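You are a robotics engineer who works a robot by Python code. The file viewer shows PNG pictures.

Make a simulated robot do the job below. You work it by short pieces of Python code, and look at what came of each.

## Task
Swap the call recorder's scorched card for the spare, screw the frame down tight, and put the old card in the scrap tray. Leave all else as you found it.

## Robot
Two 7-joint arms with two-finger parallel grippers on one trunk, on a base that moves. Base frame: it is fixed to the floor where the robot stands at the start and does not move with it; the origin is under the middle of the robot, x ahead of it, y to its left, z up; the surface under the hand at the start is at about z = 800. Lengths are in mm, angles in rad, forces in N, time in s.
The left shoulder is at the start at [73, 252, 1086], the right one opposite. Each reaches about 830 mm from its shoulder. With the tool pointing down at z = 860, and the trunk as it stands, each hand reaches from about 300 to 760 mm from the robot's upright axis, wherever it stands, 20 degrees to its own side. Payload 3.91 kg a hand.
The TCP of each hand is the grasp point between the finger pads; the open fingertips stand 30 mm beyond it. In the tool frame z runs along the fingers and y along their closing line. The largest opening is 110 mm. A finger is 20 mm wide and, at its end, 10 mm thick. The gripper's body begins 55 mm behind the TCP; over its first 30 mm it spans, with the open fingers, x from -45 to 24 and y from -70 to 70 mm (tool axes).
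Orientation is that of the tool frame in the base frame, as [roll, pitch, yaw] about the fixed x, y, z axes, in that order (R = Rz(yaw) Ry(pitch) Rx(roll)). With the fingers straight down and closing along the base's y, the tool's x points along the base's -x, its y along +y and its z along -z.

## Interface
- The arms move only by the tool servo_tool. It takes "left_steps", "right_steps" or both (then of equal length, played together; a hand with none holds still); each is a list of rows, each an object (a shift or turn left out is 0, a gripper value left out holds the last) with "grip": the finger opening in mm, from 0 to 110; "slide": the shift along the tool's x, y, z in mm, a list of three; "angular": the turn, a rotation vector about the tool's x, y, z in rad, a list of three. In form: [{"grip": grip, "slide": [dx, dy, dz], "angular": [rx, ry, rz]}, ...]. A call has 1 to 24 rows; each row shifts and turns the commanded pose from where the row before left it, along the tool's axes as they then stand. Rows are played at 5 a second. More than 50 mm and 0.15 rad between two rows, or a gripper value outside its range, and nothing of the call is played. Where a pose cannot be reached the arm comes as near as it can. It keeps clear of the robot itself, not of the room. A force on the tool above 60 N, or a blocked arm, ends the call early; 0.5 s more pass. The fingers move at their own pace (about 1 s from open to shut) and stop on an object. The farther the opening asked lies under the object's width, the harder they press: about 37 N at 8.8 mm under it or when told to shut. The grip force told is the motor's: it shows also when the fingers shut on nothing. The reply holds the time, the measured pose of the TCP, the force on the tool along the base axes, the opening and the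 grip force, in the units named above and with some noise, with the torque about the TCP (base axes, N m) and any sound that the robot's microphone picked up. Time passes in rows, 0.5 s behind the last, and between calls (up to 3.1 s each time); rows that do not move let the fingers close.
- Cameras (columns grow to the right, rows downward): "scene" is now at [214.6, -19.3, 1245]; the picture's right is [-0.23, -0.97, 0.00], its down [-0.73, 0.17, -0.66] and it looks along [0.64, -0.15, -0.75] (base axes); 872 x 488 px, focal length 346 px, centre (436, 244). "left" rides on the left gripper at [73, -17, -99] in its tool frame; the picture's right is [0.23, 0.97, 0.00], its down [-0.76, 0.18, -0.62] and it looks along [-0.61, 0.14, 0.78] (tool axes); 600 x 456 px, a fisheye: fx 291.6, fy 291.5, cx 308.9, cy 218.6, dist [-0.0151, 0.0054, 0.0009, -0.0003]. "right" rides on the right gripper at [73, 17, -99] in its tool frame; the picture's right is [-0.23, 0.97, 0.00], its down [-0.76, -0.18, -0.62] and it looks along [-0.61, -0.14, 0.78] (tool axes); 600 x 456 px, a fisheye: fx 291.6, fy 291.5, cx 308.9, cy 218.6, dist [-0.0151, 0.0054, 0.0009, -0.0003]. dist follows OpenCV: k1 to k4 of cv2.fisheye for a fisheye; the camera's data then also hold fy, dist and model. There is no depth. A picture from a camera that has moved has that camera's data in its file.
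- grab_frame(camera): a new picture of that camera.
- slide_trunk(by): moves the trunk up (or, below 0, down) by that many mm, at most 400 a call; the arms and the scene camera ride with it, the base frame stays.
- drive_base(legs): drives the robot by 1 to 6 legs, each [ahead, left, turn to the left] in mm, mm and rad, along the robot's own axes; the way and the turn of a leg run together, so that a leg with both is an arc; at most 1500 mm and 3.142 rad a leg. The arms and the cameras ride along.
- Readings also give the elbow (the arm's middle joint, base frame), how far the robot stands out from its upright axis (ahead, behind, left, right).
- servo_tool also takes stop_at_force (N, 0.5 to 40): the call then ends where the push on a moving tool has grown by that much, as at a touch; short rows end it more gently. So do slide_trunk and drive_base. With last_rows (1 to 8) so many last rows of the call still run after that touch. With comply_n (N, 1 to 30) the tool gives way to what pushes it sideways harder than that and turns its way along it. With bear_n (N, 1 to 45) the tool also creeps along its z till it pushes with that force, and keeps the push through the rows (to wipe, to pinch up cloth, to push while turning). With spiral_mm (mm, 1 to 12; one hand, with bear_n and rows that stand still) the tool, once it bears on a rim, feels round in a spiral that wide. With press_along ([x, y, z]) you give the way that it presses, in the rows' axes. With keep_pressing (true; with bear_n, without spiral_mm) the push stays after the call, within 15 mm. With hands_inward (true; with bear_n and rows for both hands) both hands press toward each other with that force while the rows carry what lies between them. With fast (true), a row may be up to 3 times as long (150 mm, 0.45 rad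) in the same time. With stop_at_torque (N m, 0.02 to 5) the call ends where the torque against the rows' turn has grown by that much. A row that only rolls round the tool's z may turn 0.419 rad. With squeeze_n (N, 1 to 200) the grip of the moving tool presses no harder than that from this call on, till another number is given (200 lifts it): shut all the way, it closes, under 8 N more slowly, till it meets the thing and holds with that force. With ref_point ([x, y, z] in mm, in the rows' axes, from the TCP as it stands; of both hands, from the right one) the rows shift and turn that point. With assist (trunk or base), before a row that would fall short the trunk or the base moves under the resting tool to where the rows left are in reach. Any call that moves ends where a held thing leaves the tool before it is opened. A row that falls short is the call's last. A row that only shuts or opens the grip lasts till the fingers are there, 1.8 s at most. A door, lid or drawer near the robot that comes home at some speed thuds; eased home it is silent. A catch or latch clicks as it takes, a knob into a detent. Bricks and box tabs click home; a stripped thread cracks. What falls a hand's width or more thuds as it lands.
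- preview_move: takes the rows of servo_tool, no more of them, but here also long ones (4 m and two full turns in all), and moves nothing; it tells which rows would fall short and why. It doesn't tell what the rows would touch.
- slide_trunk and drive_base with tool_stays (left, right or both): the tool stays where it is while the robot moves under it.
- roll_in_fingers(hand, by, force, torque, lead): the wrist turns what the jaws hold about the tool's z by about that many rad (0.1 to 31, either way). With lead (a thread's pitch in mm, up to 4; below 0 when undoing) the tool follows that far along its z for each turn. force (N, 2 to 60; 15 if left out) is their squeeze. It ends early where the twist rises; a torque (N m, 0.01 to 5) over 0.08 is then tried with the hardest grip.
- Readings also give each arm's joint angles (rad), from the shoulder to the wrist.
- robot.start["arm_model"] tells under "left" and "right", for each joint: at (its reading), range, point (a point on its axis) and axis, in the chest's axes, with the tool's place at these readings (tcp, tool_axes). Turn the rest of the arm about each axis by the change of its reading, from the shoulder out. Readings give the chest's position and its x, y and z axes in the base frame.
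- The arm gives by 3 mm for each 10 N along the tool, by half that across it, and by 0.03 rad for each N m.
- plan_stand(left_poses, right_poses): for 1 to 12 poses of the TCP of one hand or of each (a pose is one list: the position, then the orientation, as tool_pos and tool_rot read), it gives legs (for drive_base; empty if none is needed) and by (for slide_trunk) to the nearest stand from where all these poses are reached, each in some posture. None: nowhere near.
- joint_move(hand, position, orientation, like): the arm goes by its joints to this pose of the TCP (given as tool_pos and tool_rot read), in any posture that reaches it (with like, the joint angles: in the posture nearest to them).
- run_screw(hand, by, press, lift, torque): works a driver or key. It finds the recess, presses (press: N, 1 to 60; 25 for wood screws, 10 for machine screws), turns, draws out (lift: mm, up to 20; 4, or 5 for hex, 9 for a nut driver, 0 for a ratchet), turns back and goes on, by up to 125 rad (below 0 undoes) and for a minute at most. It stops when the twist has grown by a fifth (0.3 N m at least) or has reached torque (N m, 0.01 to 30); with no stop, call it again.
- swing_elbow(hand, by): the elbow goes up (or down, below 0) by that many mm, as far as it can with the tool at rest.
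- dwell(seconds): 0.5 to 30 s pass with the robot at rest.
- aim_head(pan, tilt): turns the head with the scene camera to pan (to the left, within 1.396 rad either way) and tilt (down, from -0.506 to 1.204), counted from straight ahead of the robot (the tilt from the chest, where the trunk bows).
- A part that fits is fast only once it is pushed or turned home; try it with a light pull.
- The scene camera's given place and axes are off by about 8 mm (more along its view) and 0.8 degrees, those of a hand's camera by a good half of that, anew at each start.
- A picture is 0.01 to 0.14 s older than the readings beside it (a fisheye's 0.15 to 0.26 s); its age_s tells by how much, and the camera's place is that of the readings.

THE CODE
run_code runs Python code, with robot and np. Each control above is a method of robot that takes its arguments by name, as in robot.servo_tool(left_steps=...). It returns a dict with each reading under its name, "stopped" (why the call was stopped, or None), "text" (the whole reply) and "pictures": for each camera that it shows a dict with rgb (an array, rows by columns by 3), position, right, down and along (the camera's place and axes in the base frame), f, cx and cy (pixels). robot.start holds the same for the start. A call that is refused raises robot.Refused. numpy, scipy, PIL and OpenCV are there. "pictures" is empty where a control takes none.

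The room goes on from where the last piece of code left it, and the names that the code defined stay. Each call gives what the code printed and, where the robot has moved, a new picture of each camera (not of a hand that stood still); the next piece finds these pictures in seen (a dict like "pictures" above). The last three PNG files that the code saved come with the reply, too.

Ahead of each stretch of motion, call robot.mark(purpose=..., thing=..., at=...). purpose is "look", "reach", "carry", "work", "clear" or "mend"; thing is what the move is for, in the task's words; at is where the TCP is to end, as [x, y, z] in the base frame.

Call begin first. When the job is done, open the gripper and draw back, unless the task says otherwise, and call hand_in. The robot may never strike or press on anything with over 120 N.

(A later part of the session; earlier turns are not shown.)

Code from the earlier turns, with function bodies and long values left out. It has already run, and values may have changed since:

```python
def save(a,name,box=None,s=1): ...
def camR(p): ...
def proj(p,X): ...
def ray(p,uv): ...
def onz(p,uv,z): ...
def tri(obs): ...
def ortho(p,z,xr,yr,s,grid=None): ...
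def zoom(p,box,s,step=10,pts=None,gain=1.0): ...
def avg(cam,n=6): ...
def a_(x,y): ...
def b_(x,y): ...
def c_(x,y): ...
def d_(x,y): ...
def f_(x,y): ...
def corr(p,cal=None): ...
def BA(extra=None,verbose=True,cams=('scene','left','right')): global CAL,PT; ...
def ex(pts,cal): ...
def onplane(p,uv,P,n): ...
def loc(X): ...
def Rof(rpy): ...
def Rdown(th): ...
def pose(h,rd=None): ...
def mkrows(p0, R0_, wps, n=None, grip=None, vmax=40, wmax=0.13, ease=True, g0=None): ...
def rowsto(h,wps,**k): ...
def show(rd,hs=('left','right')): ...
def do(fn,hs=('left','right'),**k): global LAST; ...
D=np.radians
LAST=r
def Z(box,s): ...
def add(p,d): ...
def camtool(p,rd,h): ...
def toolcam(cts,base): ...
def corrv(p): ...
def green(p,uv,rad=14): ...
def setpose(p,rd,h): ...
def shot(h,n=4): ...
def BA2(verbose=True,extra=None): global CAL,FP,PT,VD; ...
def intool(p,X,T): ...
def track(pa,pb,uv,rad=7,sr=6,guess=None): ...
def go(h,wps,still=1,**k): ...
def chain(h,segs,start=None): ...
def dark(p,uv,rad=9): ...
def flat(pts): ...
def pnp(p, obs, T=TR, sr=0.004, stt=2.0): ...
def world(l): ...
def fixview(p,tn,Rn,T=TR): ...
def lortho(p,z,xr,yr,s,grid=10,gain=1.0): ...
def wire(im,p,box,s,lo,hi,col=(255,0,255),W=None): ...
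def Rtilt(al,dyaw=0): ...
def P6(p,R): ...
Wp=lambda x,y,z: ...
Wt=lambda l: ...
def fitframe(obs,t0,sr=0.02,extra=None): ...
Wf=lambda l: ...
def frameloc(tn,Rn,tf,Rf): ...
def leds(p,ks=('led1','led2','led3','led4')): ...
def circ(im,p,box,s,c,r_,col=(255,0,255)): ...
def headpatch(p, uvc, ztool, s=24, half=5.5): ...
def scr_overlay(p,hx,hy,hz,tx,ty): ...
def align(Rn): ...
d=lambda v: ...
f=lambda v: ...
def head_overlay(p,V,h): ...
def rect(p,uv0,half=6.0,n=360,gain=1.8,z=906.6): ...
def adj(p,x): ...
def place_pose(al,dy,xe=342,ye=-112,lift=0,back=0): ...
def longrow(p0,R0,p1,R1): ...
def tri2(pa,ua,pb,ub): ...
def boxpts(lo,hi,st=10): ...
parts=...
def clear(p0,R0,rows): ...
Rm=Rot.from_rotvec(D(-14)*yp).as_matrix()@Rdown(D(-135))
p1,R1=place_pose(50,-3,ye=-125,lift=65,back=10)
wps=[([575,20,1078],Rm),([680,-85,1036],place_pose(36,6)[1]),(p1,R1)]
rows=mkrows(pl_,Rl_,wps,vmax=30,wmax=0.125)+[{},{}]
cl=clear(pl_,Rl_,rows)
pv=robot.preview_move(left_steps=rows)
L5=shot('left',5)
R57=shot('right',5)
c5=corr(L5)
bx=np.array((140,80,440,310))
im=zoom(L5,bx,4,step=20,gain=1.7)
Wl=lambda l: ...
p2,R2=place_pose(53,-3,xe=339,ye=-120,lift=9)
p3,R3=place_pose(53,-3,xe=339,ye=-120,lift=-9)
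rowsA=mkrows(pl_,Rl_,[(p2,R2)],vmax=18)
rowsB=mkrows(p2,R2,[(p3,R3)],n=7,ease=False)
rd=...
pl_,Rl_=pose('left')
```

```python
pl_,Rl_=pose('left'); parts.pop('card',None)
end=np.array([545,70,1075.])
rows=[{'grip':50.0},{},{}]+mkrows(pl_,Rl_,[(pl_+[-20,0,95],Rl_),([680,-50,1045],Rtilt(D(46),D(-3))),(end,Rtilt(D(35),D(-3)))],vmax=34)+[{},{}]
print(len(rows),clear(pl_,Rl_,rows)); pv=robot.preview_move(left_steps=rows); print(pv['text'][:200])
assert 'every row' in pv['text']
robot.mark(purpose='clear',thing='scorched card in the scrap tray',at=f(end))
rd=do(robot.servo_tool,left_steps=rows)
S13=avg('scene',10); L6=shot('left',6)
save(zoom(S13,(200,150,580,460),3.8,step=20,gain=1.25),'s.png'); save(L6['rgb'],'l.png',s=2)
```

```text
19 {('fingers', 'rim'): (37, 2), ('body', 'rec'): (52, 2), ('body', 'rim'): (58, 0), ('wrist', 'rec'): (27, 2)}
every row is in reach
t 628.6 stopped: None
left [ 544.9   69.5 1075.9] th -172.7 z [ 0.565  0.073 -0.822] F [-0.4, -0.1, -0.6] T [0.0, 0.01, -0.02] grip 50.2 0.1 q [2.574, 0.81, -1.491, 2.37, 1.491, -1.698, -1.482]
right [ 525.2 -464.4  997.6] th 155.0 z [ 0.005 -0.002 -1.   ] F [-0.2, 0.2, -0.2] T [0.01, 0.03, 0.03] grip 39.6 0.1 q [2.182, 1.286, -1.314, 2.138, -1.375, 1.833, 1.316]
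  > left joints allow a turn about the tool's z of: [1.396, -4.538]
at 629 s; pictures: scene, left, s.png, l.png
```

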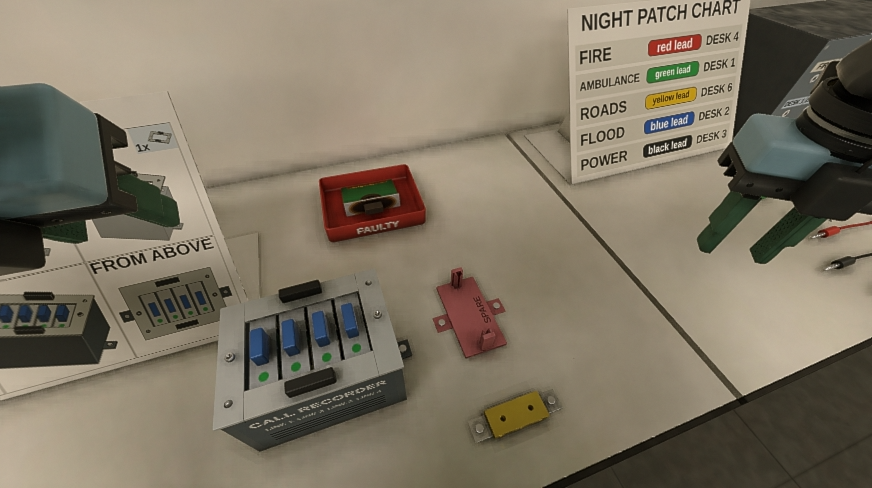

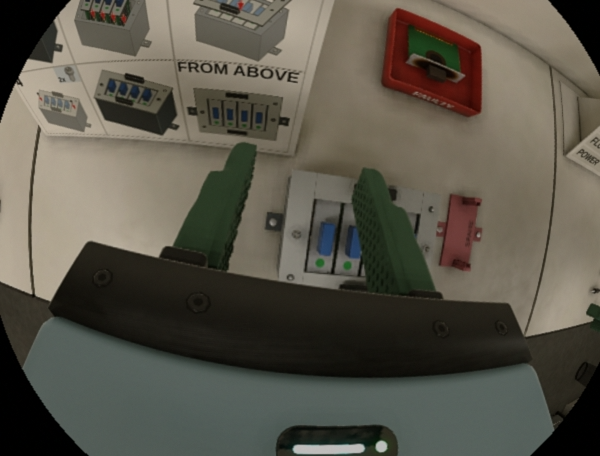

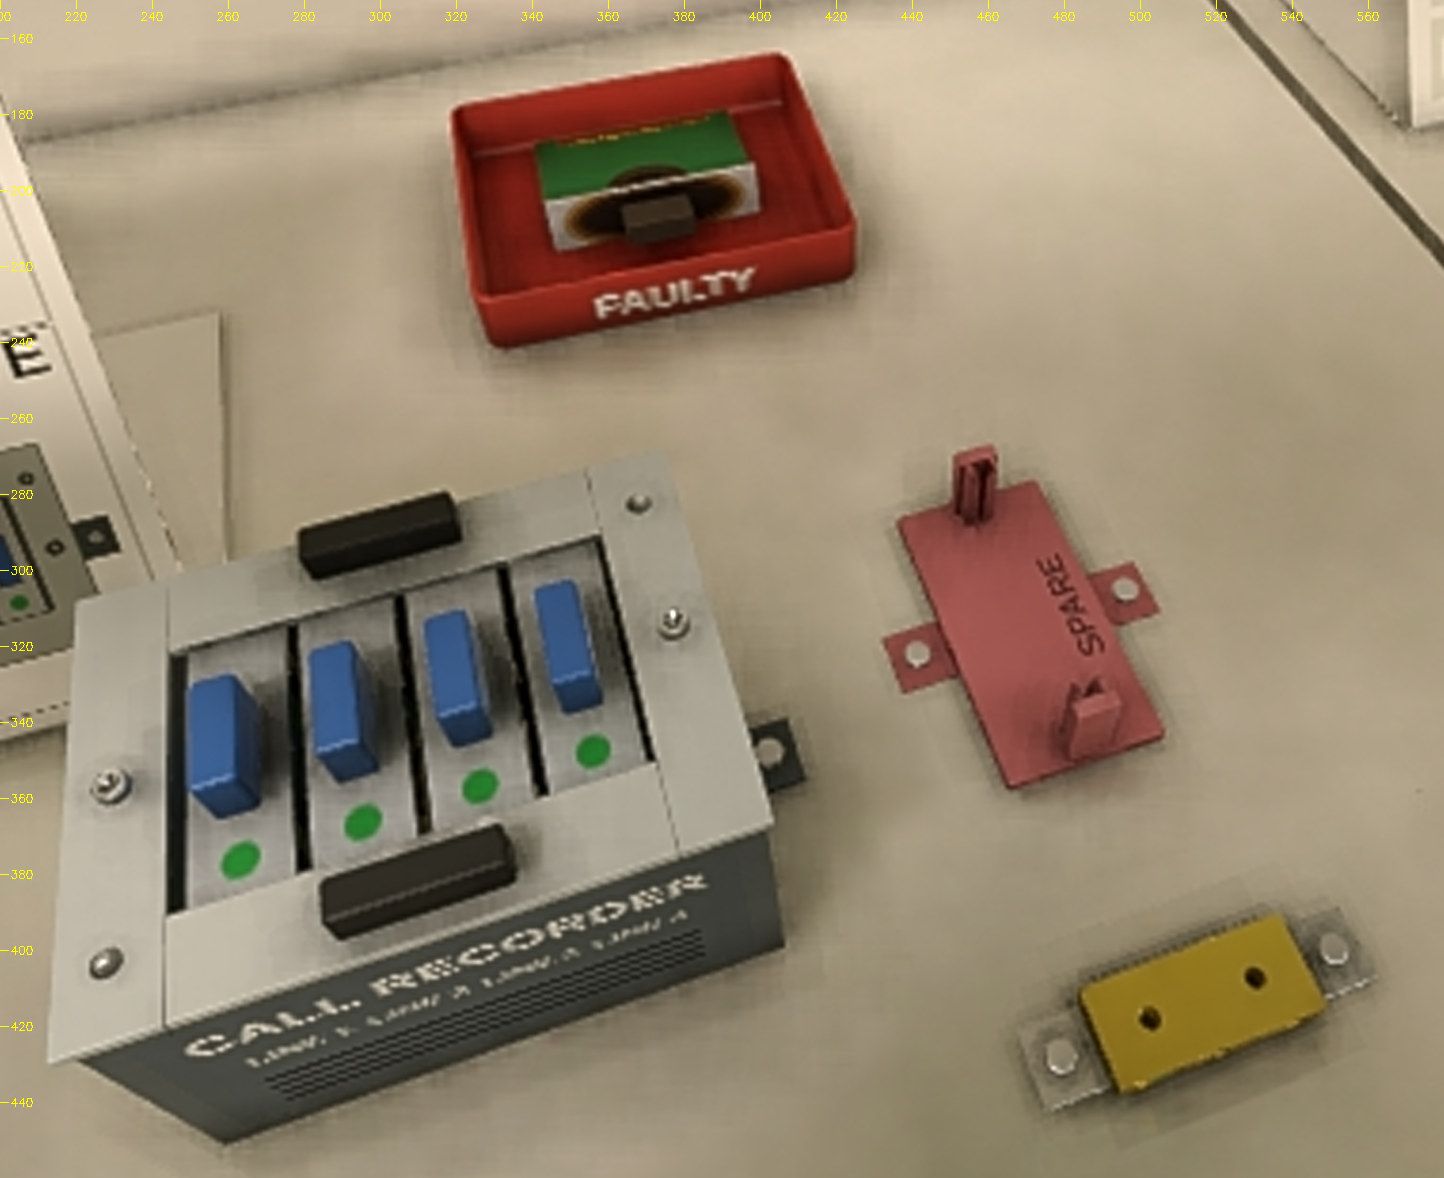

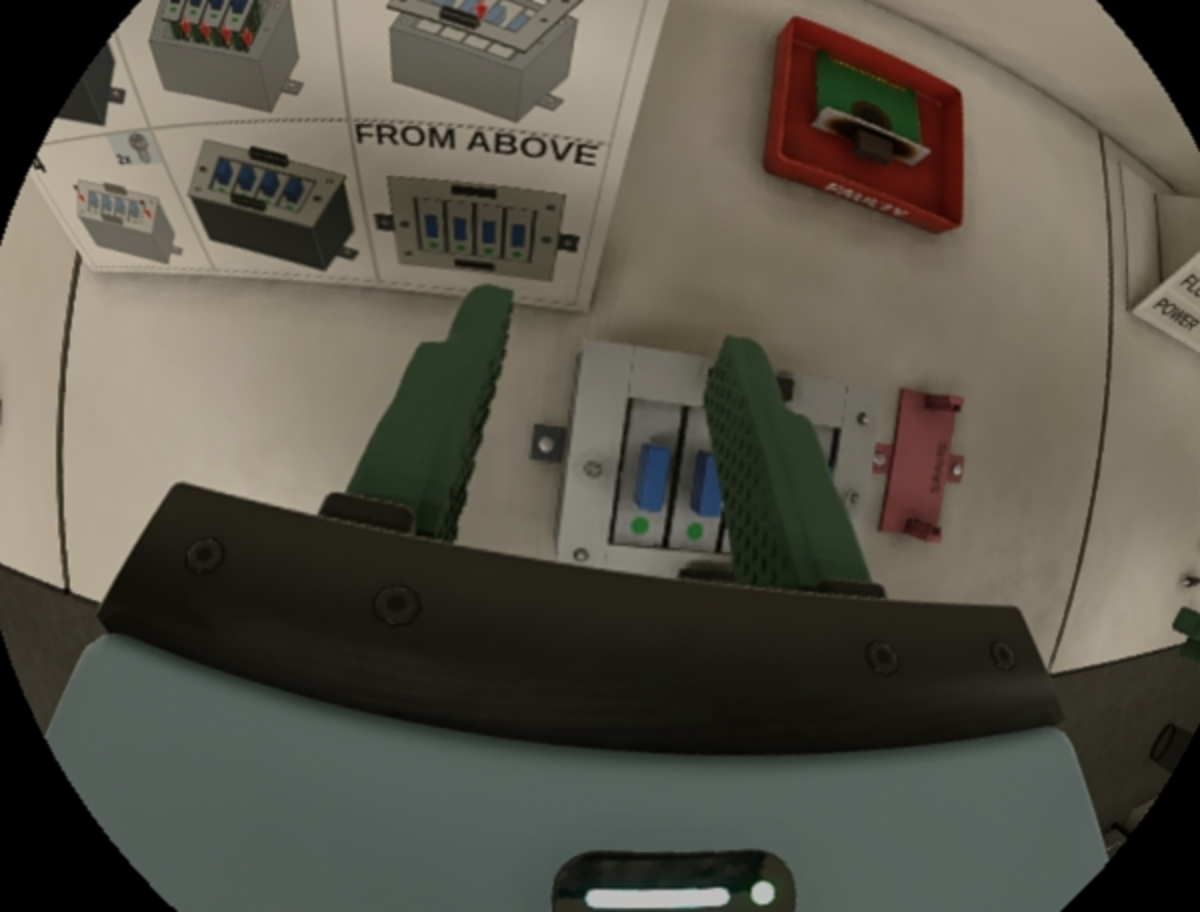

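Request:
hand_in()

```text
Handed in.
```

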